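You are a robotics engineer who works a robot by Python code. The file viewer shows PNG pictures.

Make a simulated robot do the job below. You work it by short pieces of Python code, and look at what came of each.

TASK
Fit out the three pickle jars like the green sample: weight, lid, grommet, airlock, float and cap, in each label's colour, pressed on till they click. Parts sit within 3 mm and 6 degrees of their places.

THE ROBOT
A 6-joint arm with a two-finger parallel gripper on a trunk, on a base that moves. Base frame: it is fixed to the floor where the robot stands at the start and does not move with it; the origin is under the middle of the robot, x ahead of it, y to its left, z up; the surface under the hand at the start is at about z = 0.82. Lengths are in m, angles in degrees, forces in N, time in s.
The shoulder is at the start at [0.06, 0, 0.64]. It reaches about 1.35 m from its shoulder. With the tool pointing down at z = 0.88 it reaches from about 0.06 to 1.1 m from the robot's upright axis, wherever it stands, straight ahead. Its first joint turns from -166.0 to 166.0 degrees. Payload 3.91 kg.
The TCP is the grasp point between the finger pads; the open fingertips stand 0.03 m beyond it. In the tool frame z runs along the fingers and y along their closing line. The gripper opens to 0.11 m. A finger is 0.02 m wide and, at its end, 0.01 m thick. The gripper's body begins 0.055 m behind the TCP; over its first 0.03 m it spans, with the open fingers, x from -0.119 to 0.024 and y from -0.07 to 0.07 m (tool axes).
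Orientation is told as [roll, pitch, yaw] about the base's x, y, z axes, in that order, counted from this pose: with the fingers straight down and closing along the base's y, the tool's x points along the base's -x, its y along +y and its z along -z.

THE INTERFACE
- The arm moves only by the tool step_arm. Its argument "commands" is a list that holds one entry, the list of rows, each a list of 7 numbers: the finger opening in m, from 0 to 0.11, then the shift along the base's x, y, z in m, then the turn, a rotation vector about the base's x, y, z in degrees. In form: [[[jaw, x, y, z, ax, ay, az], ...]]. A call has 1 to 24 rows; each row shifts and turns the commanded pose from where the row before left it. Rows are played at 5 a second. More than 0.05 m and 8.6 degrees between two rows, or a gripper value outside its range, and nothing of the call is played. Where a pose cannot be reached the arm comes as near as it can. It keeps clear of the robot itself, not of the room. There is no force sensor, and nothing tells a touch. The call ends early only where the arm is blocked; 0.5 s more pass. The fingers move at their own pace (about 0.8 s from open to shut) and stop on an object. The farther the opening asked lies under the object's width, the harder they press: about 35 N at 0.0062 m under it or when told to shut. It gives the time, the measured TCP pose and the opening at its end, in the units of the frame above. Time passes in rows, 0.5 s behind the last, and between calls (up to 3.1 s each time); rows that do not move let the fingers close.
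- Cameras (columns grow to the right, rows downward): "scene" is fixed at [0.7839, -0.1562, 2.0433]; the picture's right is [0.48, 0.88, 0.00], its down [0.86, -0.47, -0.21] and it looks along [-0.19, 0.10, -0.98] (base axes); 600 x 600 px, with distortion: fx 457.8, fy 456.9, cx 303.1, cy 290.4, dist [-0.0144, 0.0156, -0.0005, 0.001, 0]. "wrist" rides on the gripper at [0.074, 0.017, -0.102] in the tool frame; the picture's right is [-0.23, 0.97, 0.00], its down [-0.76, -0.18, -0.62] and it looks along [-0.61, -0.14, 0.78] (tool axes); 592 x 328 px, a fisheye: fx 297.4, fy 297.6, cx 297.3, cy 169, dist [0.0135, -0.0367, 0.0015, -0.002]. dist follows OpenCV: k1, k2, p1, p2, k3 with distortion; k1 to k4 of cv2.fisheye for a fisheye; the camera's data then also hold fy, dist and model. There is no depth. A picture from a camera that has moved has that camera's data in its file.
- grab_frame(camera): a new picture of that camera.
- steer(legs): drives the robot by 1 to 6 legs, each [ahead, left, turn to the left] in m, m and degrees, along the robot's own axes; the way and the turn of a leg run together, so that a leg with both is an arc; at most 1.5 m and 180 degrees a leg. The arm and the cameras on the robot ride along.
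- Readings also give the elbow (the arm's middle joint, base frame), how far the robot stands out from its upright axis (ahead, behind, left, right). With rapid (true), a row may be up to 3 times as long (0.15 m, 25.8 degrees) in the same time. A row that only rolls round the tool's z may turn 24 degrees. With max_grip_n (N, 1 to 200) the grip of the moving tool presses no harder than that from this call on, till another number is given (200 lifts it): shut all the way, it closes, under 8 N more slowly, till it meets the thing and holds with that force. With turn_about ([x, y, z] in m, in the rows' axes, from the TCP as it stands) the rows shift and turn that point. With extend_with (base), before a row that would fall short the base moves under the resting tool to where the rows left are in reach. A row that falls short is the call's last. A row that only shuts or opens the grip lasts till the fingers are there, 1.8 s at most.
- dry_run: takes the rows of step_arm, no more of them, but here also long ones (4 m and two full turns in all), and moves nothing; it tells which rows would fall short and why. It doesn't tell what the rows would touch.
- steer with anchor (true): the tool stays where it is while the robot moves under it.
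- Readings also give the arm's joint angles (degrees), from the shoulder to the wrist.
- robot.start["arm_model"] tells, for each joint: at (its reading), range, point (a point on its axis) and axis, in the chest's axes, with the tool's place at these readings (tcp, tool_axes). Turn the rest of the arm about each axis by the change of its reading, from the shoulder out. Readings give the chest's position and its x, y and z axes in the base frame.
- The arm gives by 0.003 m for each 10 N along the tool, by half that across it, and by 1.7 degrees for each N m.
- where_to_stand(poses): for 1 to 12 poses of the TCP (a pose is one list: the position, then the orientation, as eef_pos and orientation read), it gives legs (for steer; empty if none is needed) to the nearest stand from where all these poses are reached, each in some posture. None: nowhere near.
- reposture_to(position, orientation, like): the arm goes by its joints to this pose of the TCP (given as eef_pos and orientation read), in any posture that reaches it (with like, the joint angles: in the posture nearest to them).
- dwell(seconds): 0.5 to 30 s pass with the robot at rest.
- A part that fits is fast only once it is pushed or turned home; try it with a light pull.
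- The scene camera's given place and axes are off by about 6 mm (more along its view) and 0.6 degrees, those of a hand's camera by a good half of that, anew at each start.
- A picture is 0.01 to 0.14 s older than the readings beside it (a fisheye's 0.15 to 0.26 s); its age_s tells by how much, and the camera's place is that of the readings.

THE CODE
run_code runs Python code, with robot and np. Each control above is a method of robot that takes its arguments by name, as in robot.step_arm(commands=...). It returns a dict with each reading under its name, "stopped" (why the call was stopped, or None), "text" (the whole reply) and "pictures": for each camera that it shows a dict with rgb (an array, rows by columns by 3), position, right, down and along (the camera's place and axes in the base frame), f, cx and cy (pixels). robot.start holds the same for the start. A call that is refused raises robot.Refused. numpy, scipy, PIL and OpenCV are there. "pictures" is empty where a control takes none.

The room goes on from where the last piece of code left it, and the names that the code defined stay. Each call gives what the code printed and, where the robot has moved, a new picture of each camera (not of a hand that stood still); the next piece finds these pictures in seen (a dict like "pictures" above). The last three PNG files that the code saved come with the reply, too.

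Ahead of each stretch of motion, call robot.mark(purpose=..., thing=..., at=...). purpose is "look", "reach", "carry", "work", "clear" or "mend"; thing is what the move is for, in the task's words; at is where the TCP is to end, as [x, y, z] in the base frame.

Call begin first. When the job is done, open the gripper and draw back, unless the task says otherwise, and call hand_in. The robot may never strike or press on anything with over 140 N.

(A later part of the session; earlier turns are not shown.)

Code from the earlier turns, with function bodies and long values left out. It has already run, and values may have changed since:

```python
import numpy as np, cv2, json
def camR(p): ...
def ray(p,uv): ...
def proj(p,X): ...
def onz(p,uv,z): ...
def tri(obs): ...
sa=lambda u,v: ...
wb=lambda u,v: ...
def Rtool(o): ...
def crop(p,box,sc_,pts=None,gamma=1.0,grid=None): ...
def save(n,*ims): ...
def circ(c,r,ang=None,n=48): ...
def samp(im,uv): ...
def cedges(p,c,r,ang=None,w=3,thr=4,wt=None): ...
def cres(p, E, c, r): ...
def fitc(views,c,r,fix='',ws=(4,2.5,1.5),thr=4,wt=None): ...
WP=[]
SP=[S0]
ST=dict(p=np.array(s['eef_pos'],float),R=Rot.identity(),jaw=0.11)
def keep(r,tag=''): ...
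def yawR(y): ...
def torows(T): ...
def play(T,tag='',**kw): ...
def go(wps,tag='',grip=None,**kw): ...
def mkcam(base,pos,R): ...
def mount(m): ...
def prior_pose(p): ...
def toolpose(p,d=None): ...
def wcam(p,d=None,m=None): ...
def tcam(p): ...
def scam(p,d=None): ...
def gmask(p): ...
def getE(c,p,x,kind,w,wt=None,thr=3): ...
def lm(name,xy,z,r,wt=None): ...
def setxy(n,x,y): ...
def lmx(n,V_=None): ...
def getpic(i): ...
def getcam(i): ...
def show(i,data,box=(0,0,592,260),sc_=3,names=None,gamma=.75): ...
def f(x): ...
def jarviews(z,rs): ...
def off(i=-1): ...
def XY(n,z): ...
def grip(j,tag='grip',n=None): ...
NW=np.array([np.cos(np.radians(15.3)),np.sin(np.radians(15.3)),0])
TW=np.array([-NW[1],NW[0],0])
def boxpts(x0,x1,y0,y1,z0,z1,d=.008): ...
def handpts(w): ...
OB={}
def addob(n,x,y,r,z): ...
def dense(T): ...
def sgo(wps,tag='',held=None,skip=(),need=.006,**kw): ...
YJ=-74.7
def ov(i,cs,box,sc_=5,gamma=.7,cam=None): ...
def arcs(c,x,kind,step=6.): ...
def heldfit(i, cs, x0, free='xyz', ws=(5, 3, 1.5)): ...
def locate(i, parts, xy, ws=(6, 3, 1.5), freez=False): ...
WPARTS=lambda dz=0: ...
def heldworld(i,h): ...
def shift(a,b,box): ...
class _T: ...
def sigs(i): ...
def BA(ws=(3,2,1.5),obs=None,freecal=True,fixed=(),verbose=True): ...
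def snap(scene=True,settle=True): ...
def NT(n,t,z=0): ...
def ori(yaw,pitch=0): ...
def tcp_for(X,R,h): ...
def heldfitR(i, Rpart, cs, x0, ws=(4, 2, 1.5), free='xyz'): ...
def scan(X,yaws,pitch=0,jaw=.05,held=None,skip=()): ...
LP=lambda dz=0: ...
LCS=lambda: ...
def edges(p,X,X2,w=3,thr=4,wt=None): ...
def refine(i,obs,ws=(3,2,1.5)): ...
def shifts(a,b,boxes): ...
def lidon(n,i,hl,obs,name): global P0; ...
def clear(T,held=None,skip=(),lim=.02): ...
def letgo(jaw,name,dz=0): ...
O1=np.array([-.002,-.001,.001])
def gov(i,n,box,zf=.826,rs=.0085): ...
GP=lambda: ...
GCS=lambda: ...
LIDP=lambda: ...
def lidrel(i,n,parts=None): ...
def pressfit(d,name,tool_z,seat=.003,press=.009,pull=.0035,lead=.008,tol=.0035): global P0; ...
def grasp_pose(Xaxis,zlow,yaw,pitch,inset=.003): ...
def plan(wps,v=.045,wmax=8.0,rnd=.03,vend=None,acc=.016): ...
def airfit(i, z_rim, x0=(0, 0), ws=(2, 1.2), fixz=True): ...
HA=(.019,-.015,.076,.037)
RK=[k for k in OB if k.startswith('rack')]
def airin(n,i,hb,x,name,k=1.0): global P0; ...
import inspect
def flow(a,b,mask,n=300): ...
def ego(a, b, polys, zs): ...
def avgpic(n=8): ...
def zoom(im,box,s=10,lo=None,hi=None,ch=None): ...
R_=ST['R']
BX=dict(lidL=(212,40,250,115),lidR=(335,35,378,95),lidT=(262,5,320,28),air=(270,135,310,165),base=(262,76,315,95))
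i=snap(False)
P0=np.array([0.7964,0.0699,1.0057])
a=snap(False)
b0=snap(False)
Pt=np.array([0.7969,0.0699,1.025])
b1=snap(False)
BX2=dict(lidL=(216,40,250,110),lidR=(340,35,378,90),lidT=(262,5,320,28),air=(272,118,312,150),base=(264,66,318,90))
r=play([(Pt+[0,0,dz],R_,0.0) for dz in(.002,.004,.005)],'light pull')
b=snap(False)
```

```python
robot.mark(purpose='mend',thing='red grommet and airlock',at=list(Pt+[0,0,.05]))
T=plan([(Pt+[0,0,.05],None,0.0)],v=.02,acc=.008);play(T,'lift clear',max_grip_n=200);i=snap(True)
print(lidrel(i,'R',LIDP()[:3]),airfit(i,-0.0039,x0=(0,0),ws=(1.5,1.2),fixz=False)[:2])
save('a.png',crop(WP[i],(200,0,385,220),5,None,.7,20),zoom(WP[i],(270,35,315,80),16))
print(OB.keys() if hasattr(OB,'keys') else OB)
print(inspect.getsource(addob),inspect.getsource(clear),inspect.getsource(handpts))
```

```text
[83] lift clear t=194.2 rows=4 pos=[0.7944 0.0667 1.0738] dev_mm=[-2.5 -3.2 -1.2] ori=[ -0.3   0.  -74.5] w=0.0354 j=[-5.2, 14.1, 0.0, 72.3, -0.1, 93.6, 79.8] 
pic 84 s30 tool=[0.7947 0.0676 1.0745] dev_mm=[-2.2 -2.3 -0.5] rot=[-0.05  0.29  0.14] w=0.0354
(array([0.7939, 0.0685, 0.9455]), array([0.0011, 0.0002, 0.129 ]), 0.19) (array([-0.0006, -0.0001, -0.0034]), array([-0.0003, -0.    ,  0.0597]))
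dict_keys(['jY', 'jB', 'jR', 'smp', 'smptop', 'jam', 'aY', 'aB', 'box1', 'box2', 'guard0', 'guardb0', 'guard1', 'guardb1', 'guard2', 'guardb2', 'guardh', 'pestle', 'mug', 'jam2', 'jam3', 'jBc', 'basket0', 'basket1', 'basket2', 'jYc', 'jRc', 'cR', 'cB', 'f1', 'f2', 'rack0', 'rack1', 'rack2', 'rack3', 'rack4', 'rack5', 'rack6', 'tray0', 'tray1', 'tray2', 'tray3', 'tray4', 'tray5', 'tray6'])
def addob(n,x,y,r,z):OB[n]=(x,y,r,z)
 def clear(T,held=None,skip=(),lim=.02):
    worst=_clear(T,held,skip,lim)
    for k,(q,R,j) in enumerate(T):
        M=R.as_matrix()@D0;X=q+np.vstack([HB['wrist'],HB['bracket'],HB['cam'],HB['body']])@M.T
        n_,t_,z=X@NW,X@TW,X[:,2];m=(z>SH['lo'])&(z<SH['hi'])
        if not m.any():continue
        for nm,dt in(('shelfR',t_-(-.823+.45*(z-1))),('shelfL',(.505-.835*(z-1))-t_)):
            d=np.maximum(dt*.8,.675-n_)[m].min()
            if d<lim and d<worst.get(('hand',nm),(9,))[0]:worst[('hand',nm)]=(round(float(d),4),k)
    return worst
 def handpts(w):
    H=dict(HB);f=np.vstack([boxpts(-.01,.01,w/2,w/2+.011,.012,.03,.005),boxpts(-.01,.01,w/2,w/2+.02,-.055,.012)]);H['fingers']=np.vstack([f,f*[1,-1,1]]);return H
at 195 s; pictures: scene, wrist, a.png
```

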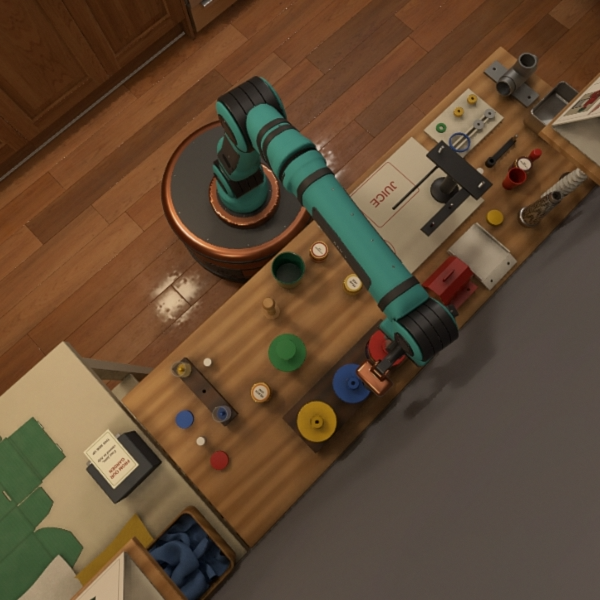

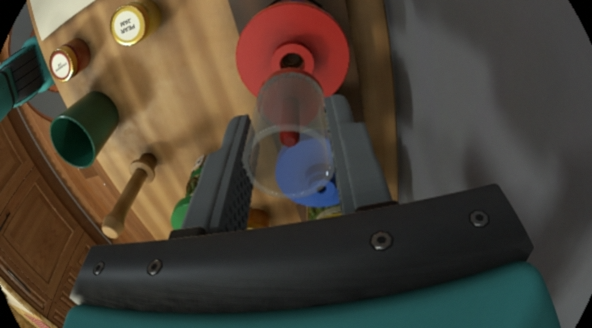

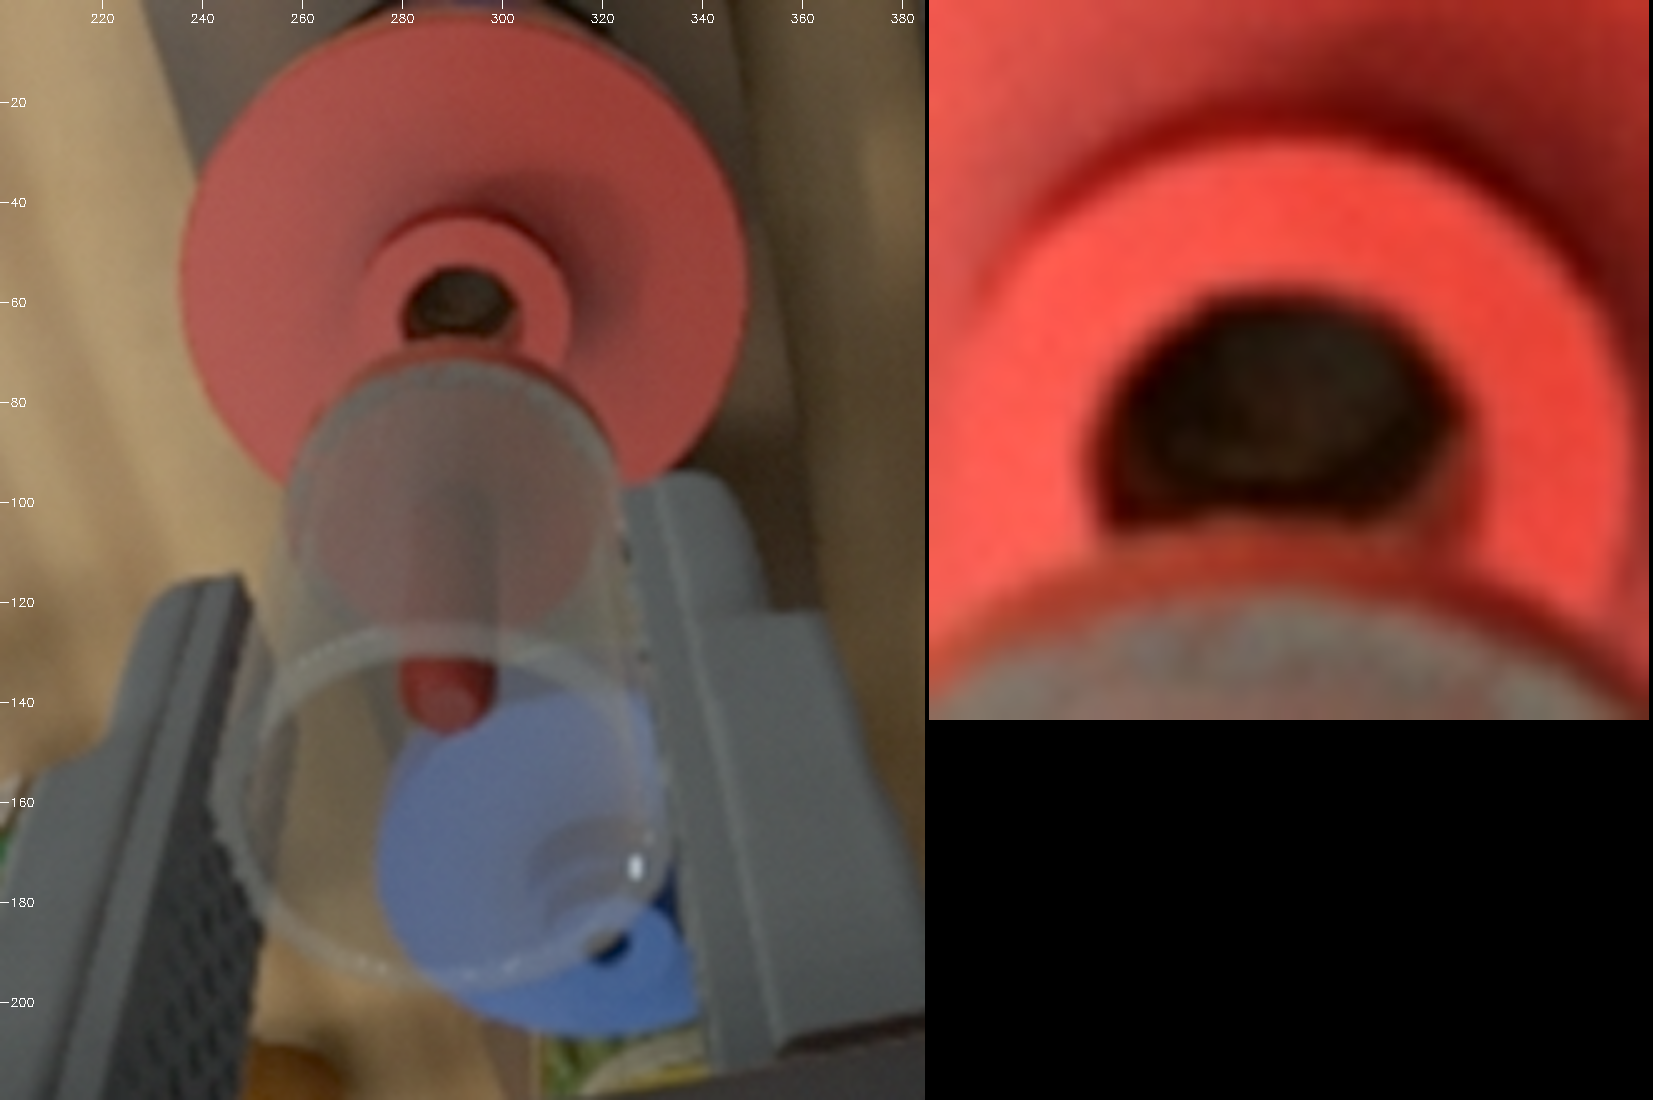

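```python
P0=np.array([0.7968,0.0702,1.025])
robot.mark(purpose='mend',thing='red grommet and airlock',at=list(P0))
T=plan([(P0+[0,0,.009],None,0.0)],v=.016,acc=.008,vend=.003);play(T,'over collar',max_grip_n=12);i=snap(False)
print(lidrel(i,'R',LIDP()[:3]),airfit(i,-0.0039,x0=(0,0),ws=(1.5,1.2),fixz=False)[:2]);shifts(83,i,BX2)
```

```text
[84] over collar t=196.0 rows=5 pos=[0.794  0.0677 1.0347] dev_mm=[-2.8 -2.5  0.7] ori=[ -0.4   0.  -74.6] w=0.0358 j=[-5.3, 13.7, 0.0, 77.1, -0.1, 89.3, 79.9] 
pic 85 s30 tool=[0.7938 0.0686 1.0343] dev_mm=[-3.  -1.6  0.3] rot=[-0.09  0.37  0.09] w=0.0358
(array([0.7931, 0.0687, 0.9463]), array([ 0.0003, -0.0001,  0.0881]), 0.24) (array([-0.0007, -0.0003, -0.0033]), array([-0.0003,  0.0001,  0.0599]))
83 85 [('lidL', array([ 1.28, -1.73])), ('lidR', array([-1.  , -1.89])), ('lidT', array([ 0.32, -0.55])), ('air', array([ 0.08, -0.23])), ('base', array([-0.11, -0.09]))]
at 196 s; pictures: scene, wrist
```

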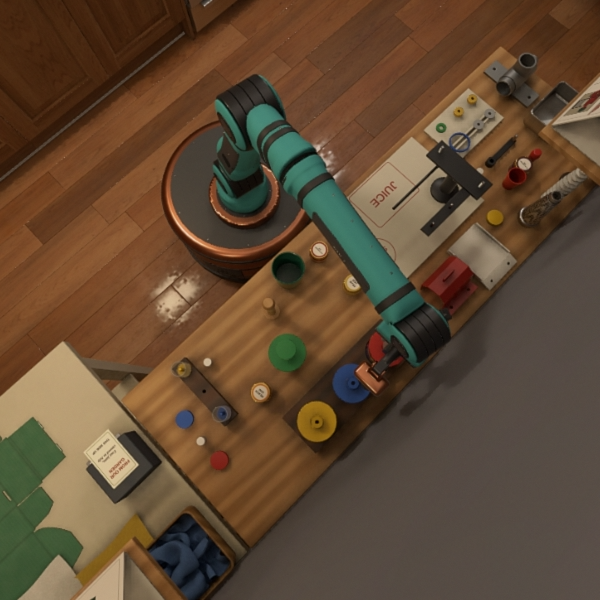

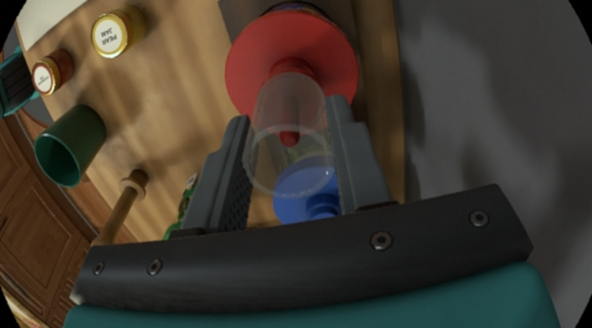

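```python
robot.mark(purpose='mend',thing='red grommet and airlock',at=list(P0+[0,0,-.023]))
r=play([(P0+[0,0,dz],R_,0.0) for dz in(.005,.002,-.001)],'seat')
if r['eef_pos'][2]>1.029:
    print('not down');snap(False)
else:
    for k in range(5):
        za=r['eef_pos'][2]
        if za<1.004:break
        zt=max(za-.0145,.9945)
        if zt>ST['p'][2]-.001:break
        n_=int(np.ceil((ST['p'][2]-zt)/.004))
        r=play([(np.r_[P0[:2],z],R_,0.0) for z in np.linspace(ST['p'][2],zt,n_+1)[1:]],'press, sliding')
    a=snap(False);print(lidrel(a,'R',LIDP()[:3]))
    save('a.png',crop(WP[a],(200,0,385,240),4,None,.6,20))
```

```text
[85] seat t=197.4 rows=3 pos=[0.7954 0.0672 1.0269] dev_mm=[-1.4 -3.   2.9] ori=[ -0.4   0.  -74.6] w=0.0358 j=[-5.3, 13.8, 0.0, 78.0, 0.0, 88.4, 79.9] 
[85] press, sliding t=198.4 rows=3 pos=[0.7937 0.0674 1.0174] dev_mm=[-3.1 -2.8  5. ] ori=[ -0.1   0.  -74.5] w=0.0358 j=[-5.3, 13.6, 0.0, 79.0, -0.1, 87.3, 79.9] 
[85] press, sliding t=199.5 rows=3 pos=[0.7937 0.0681 1.0099] dev_mm=[-3.1 -2.1  7. ] ori=[  0.1  -0.2 -74.7] w=0.0358 j=[-5.3, 13.6, 0.0, 79.9, -0.1, 86.2, 79.9] 
[85] press, sliding t=200.2 rows=2 pos=[0.7939 0.0672 1.0082] dev_mm=[-2.9 -3.  12.8] ori=[  0.3  -0.1 -74.6] w=0.0361 j=[-5.3, 13.6, 0.0, 80.2, 0.0, 85.8, 79.9] 
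pic 86 s30 tool=[0.7943 0.0677 1.0085] dev_mm=[-2.5 -2.5 13.1] rot=[ 0.03 -0.27  0.1 ] w=0.0361
(array([0.7942, 0.0681, 0.9477]), array([ 0.0005, -0.0002,  0.0608]), 0.26)
at 201 s; pictures: scene, wrist, a.png
```

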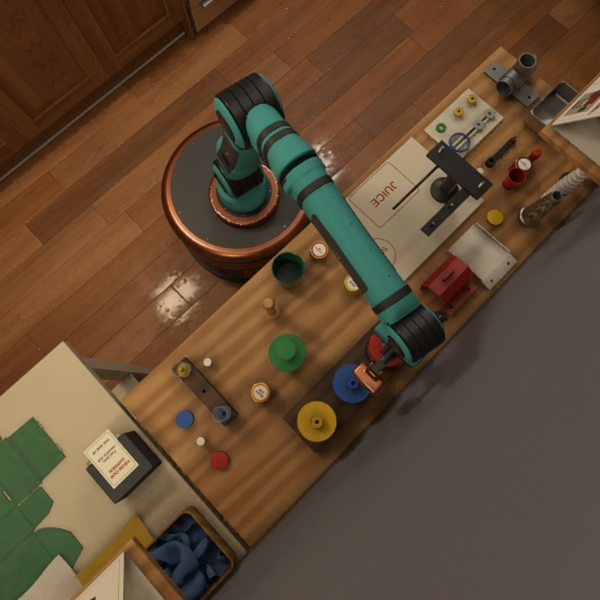

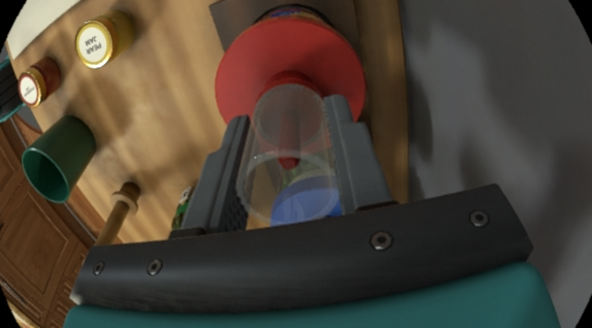

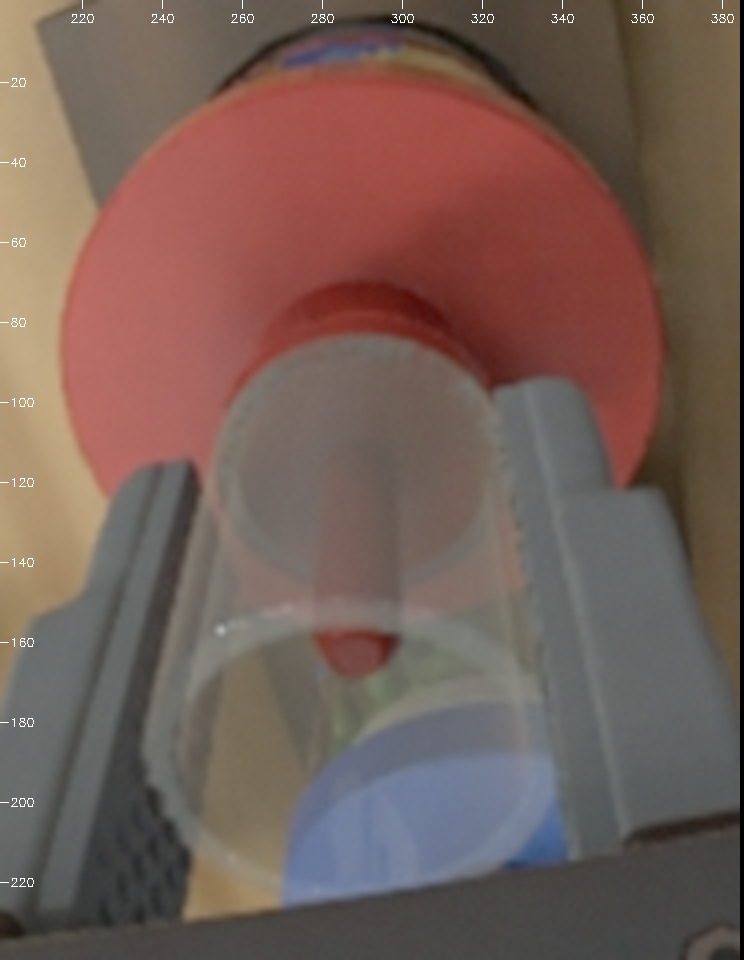

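```python
robot.mark(purpose='mend',thing='red grommet and airlock',at=[.7966,.0702,1.006])
Pt=np.array([0.7966,0.0702,1.001])
play([(Pt+[0,0,.003],R_,0.0),(Pt+[0,0,.003],R_,0.042)],'ease, open')
play([(Pt,R_,0.042),(Pt,R_,0.0)],'weak grip',max_grip_n=1);b1=snap(False)
r=play([(Pt+[0,0,dz],R_,0.0) for dz in(.002,.004,.005)],'light pull');b=snap(False)
BX3=dict(lidL=(208,45,245,115),lidR=(340,40,378,92),lidT=(262,8,320,30),air=(270,152,310,185),base=(262,82,318,102))
print(lidrel(b1,'R',LIDP()[:3]),lidrel(b,'R',LIDP()[:3]));shifts(b1,b,BX3)
save('a.png',*[crop(WP[q],(200,0,385,240),4,None,.6,20) for q in(b1,b)])
```

```text
[86] ease, open t=201.8 rows=2 pos=[0.7938 0.0702 1.0039] dev_mm=[-2.8  0.  -0.1] ori=[ -0.1   0.  -74.6] w=0.0424 j=[-5.3, 13.5, 0.0, 80.5, 0.0, 85.8, 79.9] 
[86] weak grip t=202.7 rows=2 pos=[0.7947 0.0682 1.0007] dev_mm=[-1.9 -2.  -0.3] ori=[ -0.2   0.  -74.6] w=0.0375 j=[-5.3, 13.6, 0.0, 80.8, 0.0, 85.6, 79.9] 
pic 87 s30 tool=[0.7944 0.0685 1.0013] dev_mm=[-2.2 -1.7  0.3] rot=[-0.02  0.12  0.06] w=0.0375
[87] light pull t=204.2 rows=3 pos=[0.7946 0.0672 1.005 ] dev_mm=[-2. -3. -1.] ori=[ -0.2   0.  -74.6] w=0.0375 j=[-5.3, 13.6, 0.0, 80.3, 0.0, 86.1, 79.9] 
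pic 88 s30 tool=[0.7945 0.0681 1.0062] dev_mm=[-2.1 -2.1  0.2] rot=[-0.01  0.18  0.06] w=0.0375
(array([0.7942, 0.0691, 0.9465]), array([0.0005, 0.0001, 0.0548]), 0.35) (array([0.7939, 0.0683, 0.9469]), array([ 0.0004, -0.0003,  0.0593]), 0.35)
87 88 [('lidL', array([ 1.44, -1.29])), ('lidR', array([-1.43, -1.37])), ('lidT', array([ 0.19, -0.38])), ('air', array([-0.6 , -0.47])), ('base', array([-0.4 , -0.34]))]
at 205 s; pictures: scene, wrist, a.png
```

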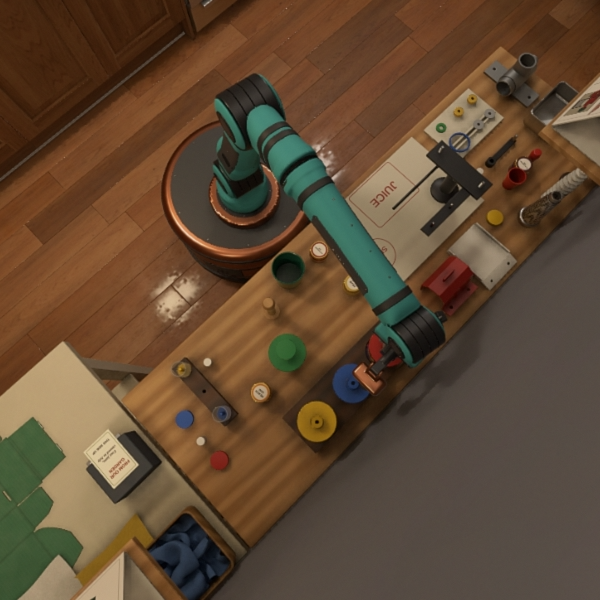

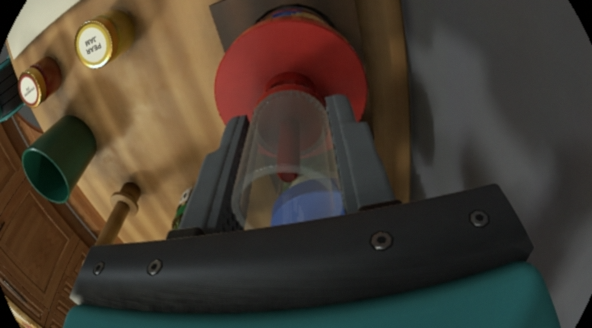

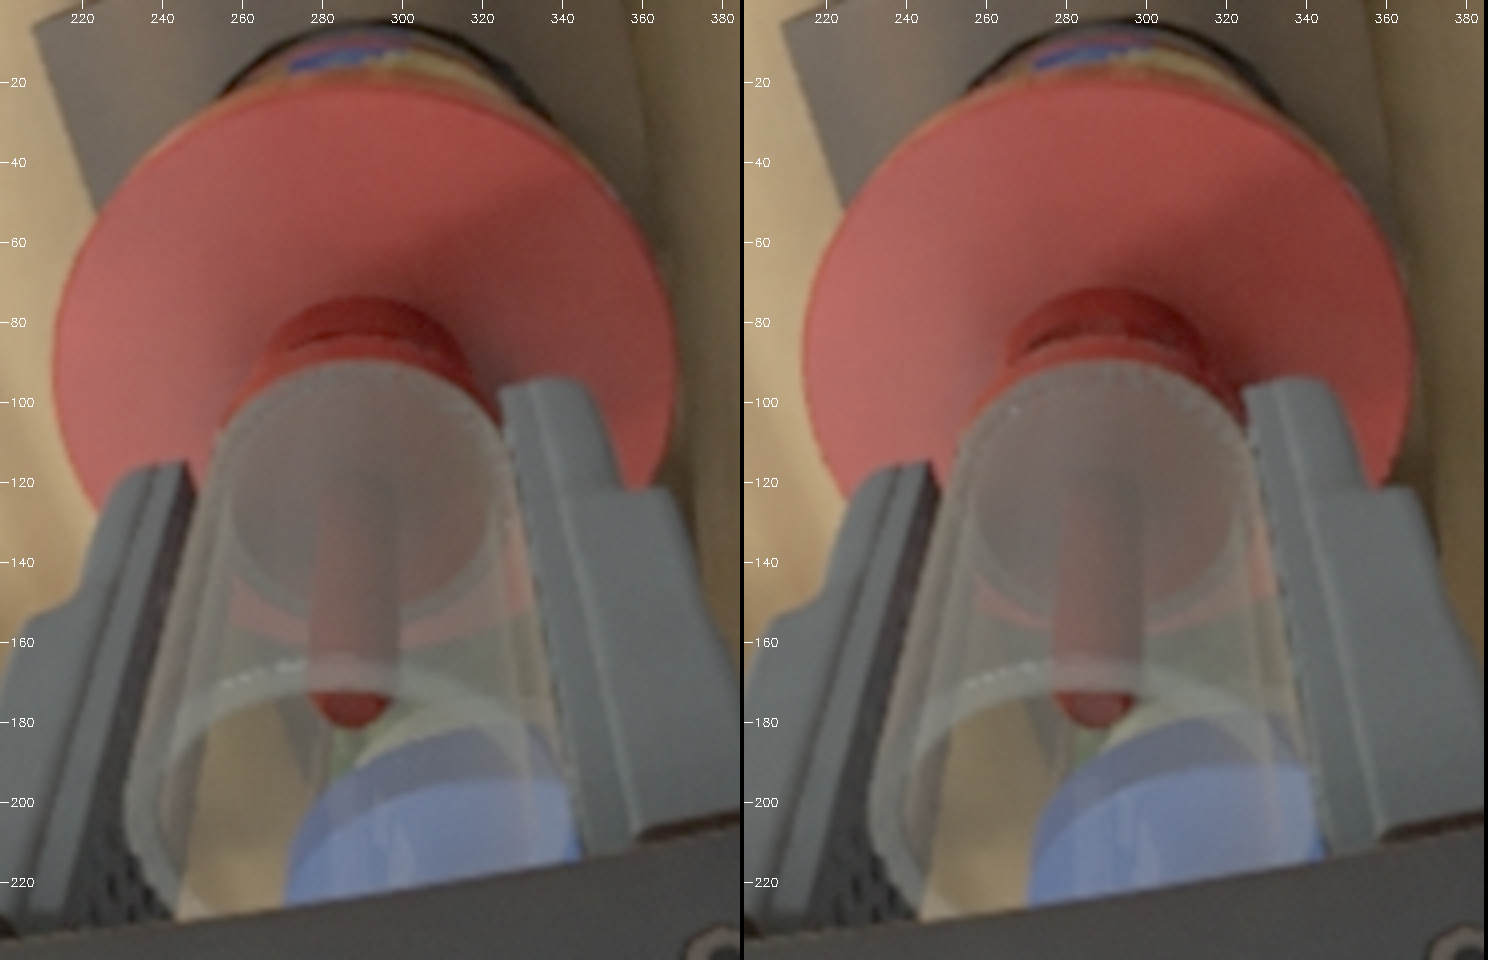

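```python
save('a.png',crop(WP[52],(0,0,592,328),3,None,.7,20))
save('b.png',crop(SP[-1],(150,330,290,490),8,None,.7,10))
save('c.png',crop(WP[53],(0,0,592,328),3,None,.7,20))
for k,v in OB.items():print(k,np.round([np.dot(v[:2],NW[:2]),np.dot(v[:2],TW[:2]),v[2],v[3]],4))
print(HA,RK)
```

```text
jY [ 0.7851 -0.384   0.045   0.948 ]
jB [ 0.7834 -0.2636  0.045   0.948 ]
jR [ 0.7849 -0.1434  0.045   0.948 ]
smp [ 0.6241 -0.3221  0.046   0.94  ]
smptop [ 0.6241 -0.3221  0.023   1.028 ]
jam [ 0.6413 -0.4393  0.026   0.872 ]
aY [ 0.4653 -0.5388  0.019   0.909 ]
aB [ 0.6155 -0.5393  0.019   0.909 ]
box1 [ 0.5019 -0.7801  0.06    0.897 ]
box2 [ 0.5576 -0.785   0.06    0.897 ]
guard0 [0.78  0.08  0.03  0.885]
guardb0 [0.825 0.08  0.025 0.865]
guard1 [0.78  0.11  0.03  0.885]
guardb1 [0.825 0.11  0.025 0.865]
guard2 [0.78  0.14  0.03  0.885]
guardb2 [0.825 0.14  0.025 0.865]
guardh [0.77  0.108 0.02  0.903]
pestle [ 0.5086 -0.2744  0.016   0.966 ]
mug [ 0.4713 -0.1711  0.042   0.925 ]
jam2 [ 0.6124 -0.0723  0.0234  0.8717]
jam3 [ 0.4808 -0.0679  0.027   0.865 ]
jBc [ 0.7844 -0.2631  0.016   0.967 ]
basket0 [ 0.76   -0.7836  0.04    0.8872]
basket1 [ 0.81   -0.7836  0.04    0.8872]
basket2 [ 0.86   -0.7836  0.04    0.8872]
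jYc [ 0.7861 -0.384   0.016   0.967 ]
jRc [ 0.7836 -0.1434  0.016   0.967 ]
cR [ 0.69   -0.6282  0.023   0.832 ]
cB [ 0.5547 -0.6245  0.023   0.832 ]
f1 [ 0.4919 -0.4838  0.011   0.851 ]
f2 [ 0.6245 -0.6263  0.011   0.851 ]
rack0 [ 0.45  -0.54   0.026  0.848]
rack1 [ 0.48  -0.54   0.026  0.848]
rack2 [ 0.51  -0.54   0.026  0.848]
rack3 [ 0.54  -0.54   0.026  0.848]
rack4 [ 0.57  -0.54   0.026  0.848]
rack5 [ 0.6   -0.54   0.026  0.848]
rack6 [ 0.63  -0.54   0.026  0.848]
tray0 [ 0.7855 -0.41    0.068   0.846 ]
tray1 [ 0.7855 -0.36    0.068   0.846 ]
tray2 [ 0.7855 -0.31    0.068   0.846 ]
tray3 [ 0.7855 -0.26    0.068   0.846 ]
tray4 [ 0.7855 -0.21    0.068   0.846 ]
tray5 [ 0.7855 -0.16    0.068   0.846 ]
tray6 [ 0.7855 -0.11    0.068   0.846 ]
(0.019, -0.015, 0.076, 0.037) ['rack0', 'rack1', 'rack2', 'rack3', 'rack4', 'rack5', 'rack6']
at 205 s; pictures: a.png, b.png, c.png
```

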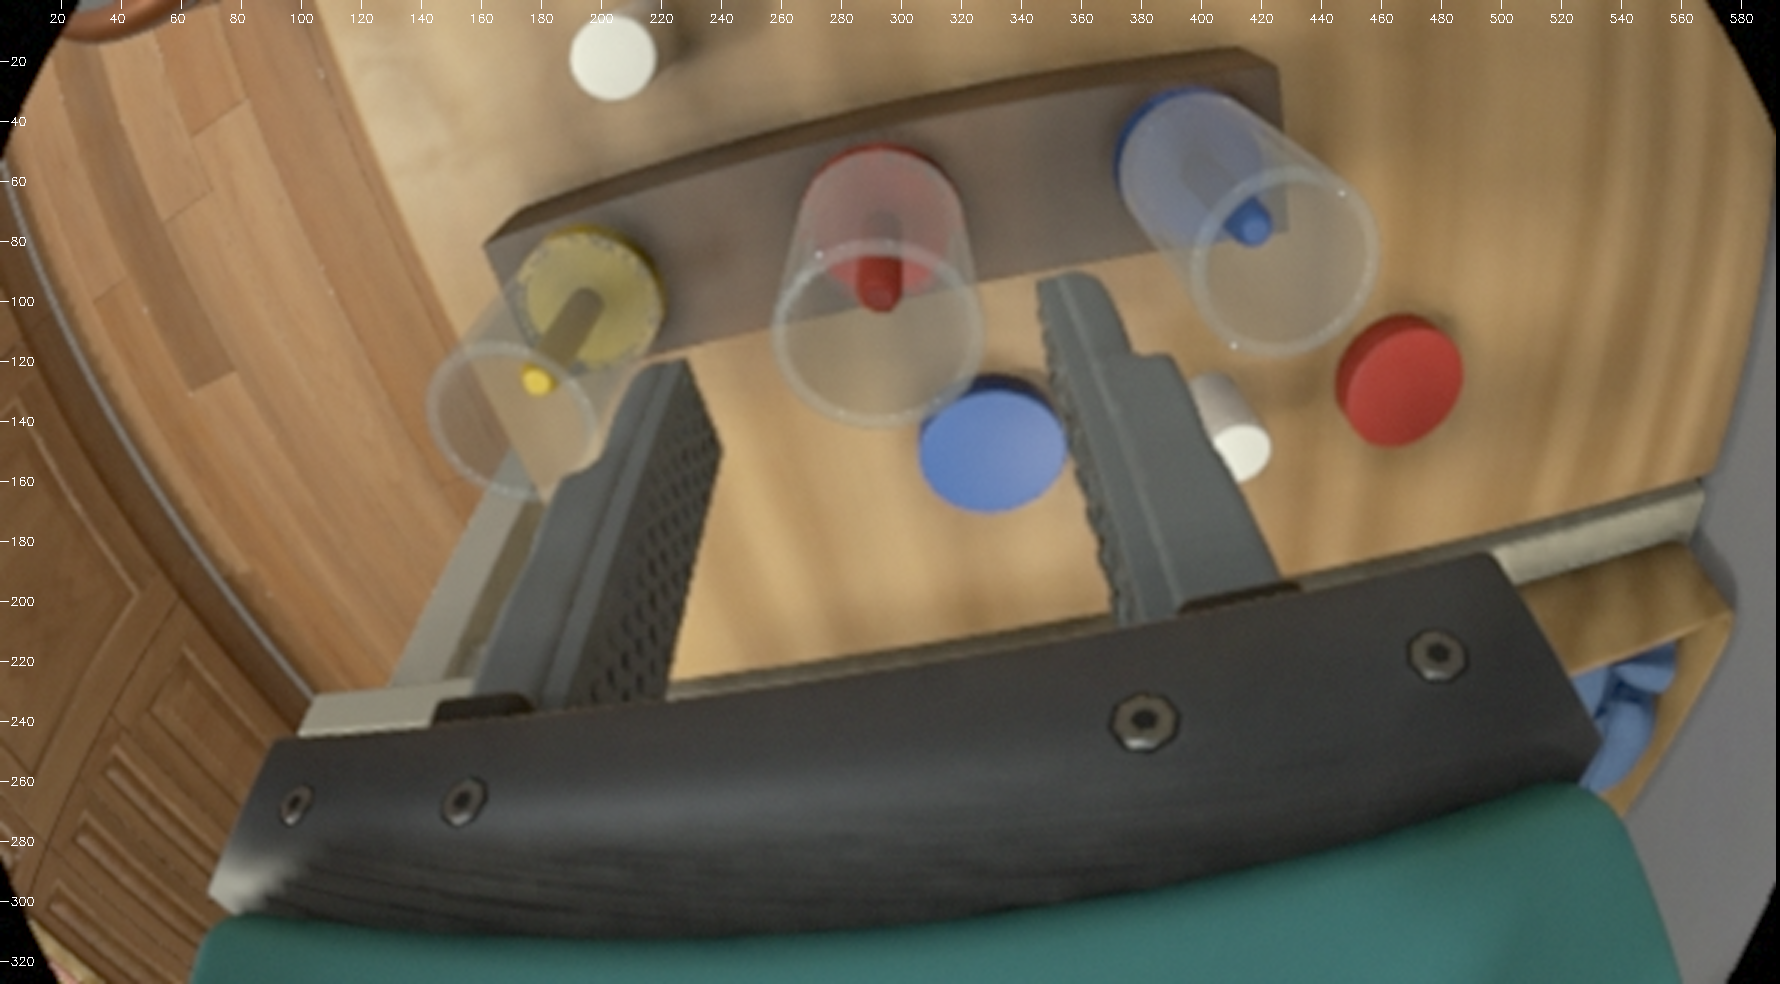

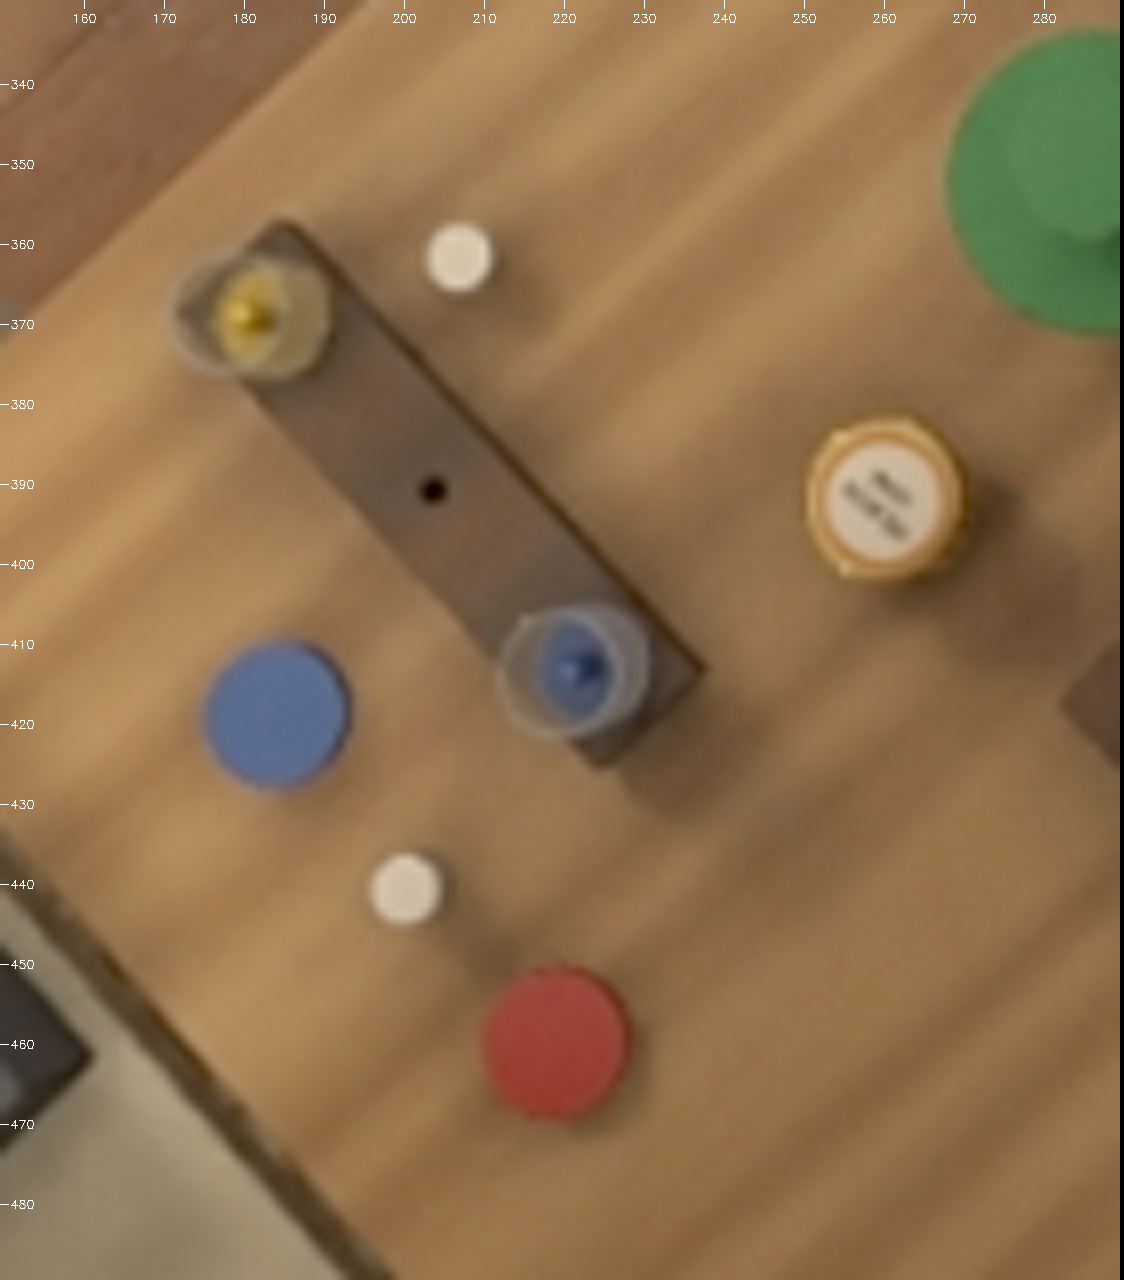

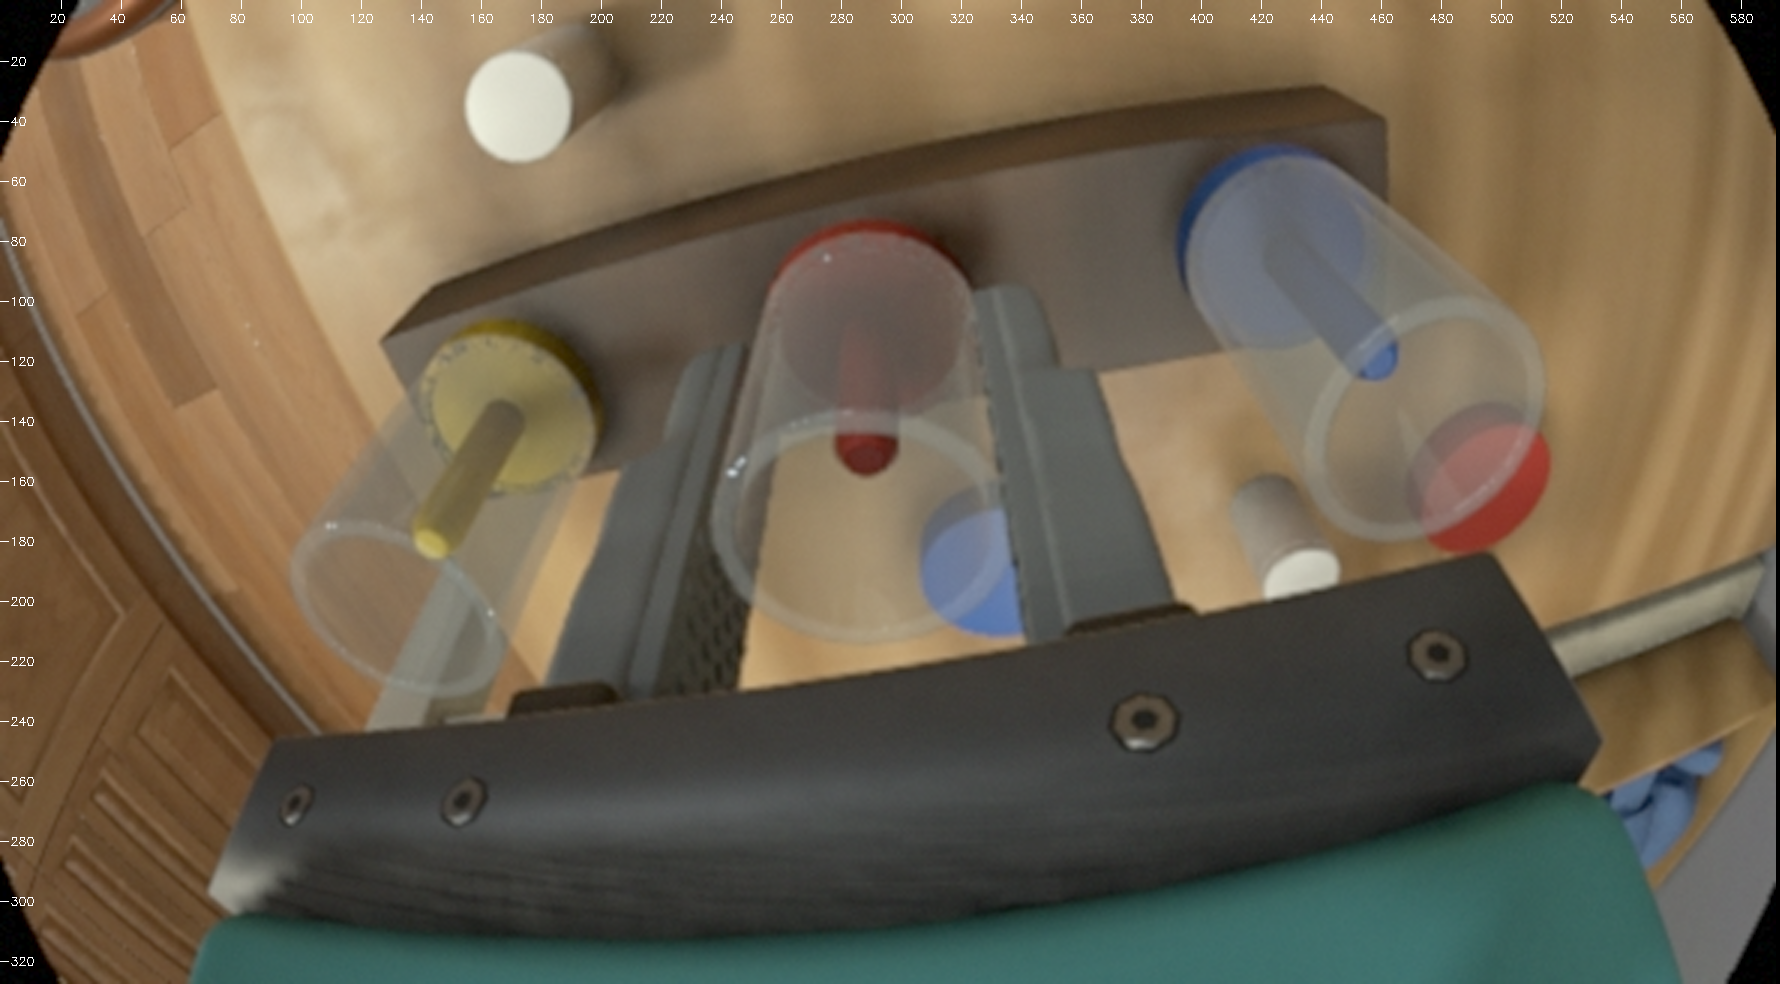

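```python
nt=lambda X:np.round(np.c_[np.atleast_2d(X)[:,:2]@NW[:2],np.atleast_2d(X)[:,:2]@TW[:2],np.atleast_2d(X)[:,2]],4)
c52,c53=getcam(52),getcam(53)
def tri2(cs,uvs):
    A=np.zeros((3,3));b=np.zeros(3)
    for c,u in zip(cs,uvs):
        d=ray(c,np.array([u],float))[0];d/=np.linalg.norm(d);M=np.eye(3)-np.outer(d,d);A+=M;b+=M@c['position']
    return np.linalg.solve(A,b)
for u1,u2 in[((161.2,80.7),(126.7,113)),((173.3,68.7),(144,95)),((425.7,22),(461.7,39)),((412.7,15),(440.7,28))]:
    print(nt(tri2([c52,c53],[u1,u2])))
print(nt(onz(c52,np.array([(161.2,80.7),(425.7,22),(428.7,76.3),(215,118.3),(257,108.5),(325,92.7),(390,82)]),.8455)))
print(nt(onz(c53,np.array([(126.7,113),(461.7,39),(197,157),(366,124),(411,117)]),.8455)))
print(nt(onz(c52,np.array([(173.3,68.7),(412.7,15)]),.82)),nt(onz(c53,np.array([(144,95),(440.7,28)]),.82)))
cs=getcam('s30');print(nt(onz(cs,np.array([(203.5,390.7),(224.5,425.5),(237.5,413),(185,357)]),.8455)))
print(nt(np.r_[XY('aR',0)[:2],0]))
```

```text
[[ 0.4459 -0.515   0.8536]]
[[ 0.4473 -0.5145  0.8305]]
[[ 0.6425 -0.5182  0.8427]]
[[ 0.6445 -0.5194  0.8096]]
[[ 0.4413 -0.5174  0.8455]
 [ 0.6411 -0.5181  0.8455]
 [ 0.641  -0.5611  0.8455]
 [ 0.4715 -0.5607  0.8455]
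 [ 0.5067 -0.5611  0.8455]
 [ 0.5595 -0.5602  0.8455]
 [ 0.6093 -0.561   0.8455]]
[[ 0.4392 -0.5172  0.8455]
 [ 0.6412 -0.5168  0.8455]
 [ 0.4723 -0.5606  0.8455]
 [ 0.5798 -0.5612  0.8455]
 [ 0.6077 -0.5618  0.8455]]
[[ 0.4421 -0.5171  0.82  ]
 [ 0.6407 -0.5174  0.82  ]] [[ 0.4401 -0.5171  0.82  ]
 [ 0.6398 -0.5164  0.82  ]]
[[ 0.5395 -0.5392  0.8455]
 [ 0.6396 -0.5588  0.8455]
 [ 0.6401 -0.5149  0.8455]
 [ 0.4429 -0.5163  0.8455]]
[[ 0.5402 -0.5391  0.    ]]
at 205 s; pictures: none, as the robot has not moved
```

```python
YS=15.3;HA2=(.019,-.028,.058,.0375)
H=NT(.51,-.578,.915)-O1
wps=[(ST['p']+[0,0,.055],),(NT(.765,-.30,1.06),YJ),(NT(.71,-.46,1.04),-55),(NT(.53,-.578,.99),YS),(H+[0,0,.03],YS),(H,YS)]
T=plan(wps,v=.045);print(len(T),clear(dense(T[2:]),HA2,RK))
d=robot.dry_run(commands=[torows(T[:24])]);print(d['text'][:400])
```

```text
21 {('held', 'jRc'): (0.0084, 0), ('fingers', 'aY'): (0.0179, 37)}
every row is in reach
at 205 s; pictures: scene, wrist
```

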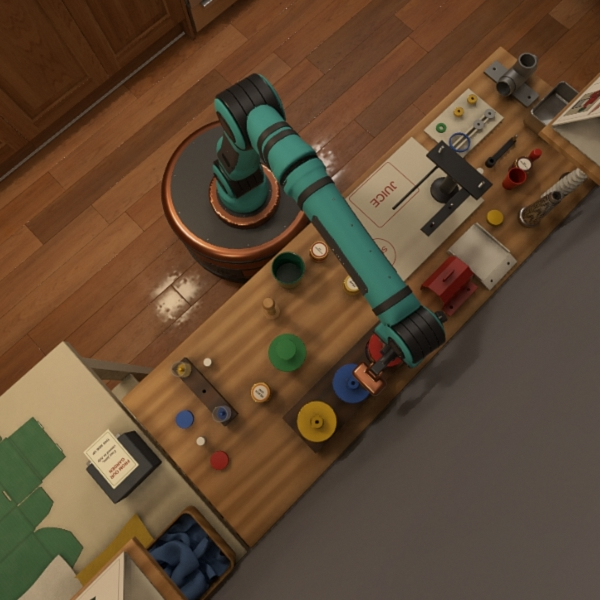

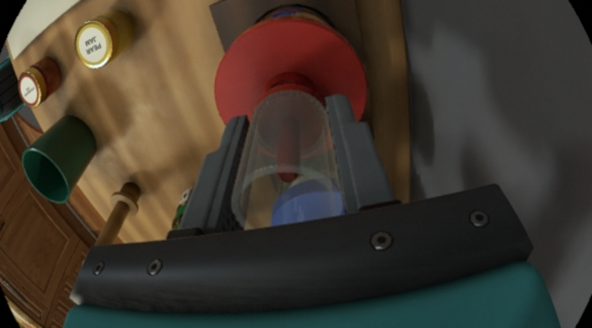

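```python
robot.mark(purpose='mend',thing='red grommet and airlock',at=list(H))
play([(ST['p'].copy(),ST['R'],0.0)]+T,'to rack edge',max_grip_n=200);i=snap(True)
save('a.png',crop(WP[i],(100,0,500,260),4,None,.7,20))
```

```text
[88] to rack edge t=210.5 rows=22 pos=[ 0.6437 -0.4244  0.9145] dev_mm=[-2.7 -2.5  0.5] ori=[ 0.   0.2 15.4] w=0.0365 j=[36.0, 12.6, 0.0, 91.1, -0.1, 76.1, -51.5] 
pic 89 s31 tool=[ 0.6435 -0.4237  0.9147] dev_mm=[-3.  -1.8  0.7] rot=[-0.04  0.17  0.1 ] w=0.0365
at 211 s; pictures: scene, wrist, a.png
```

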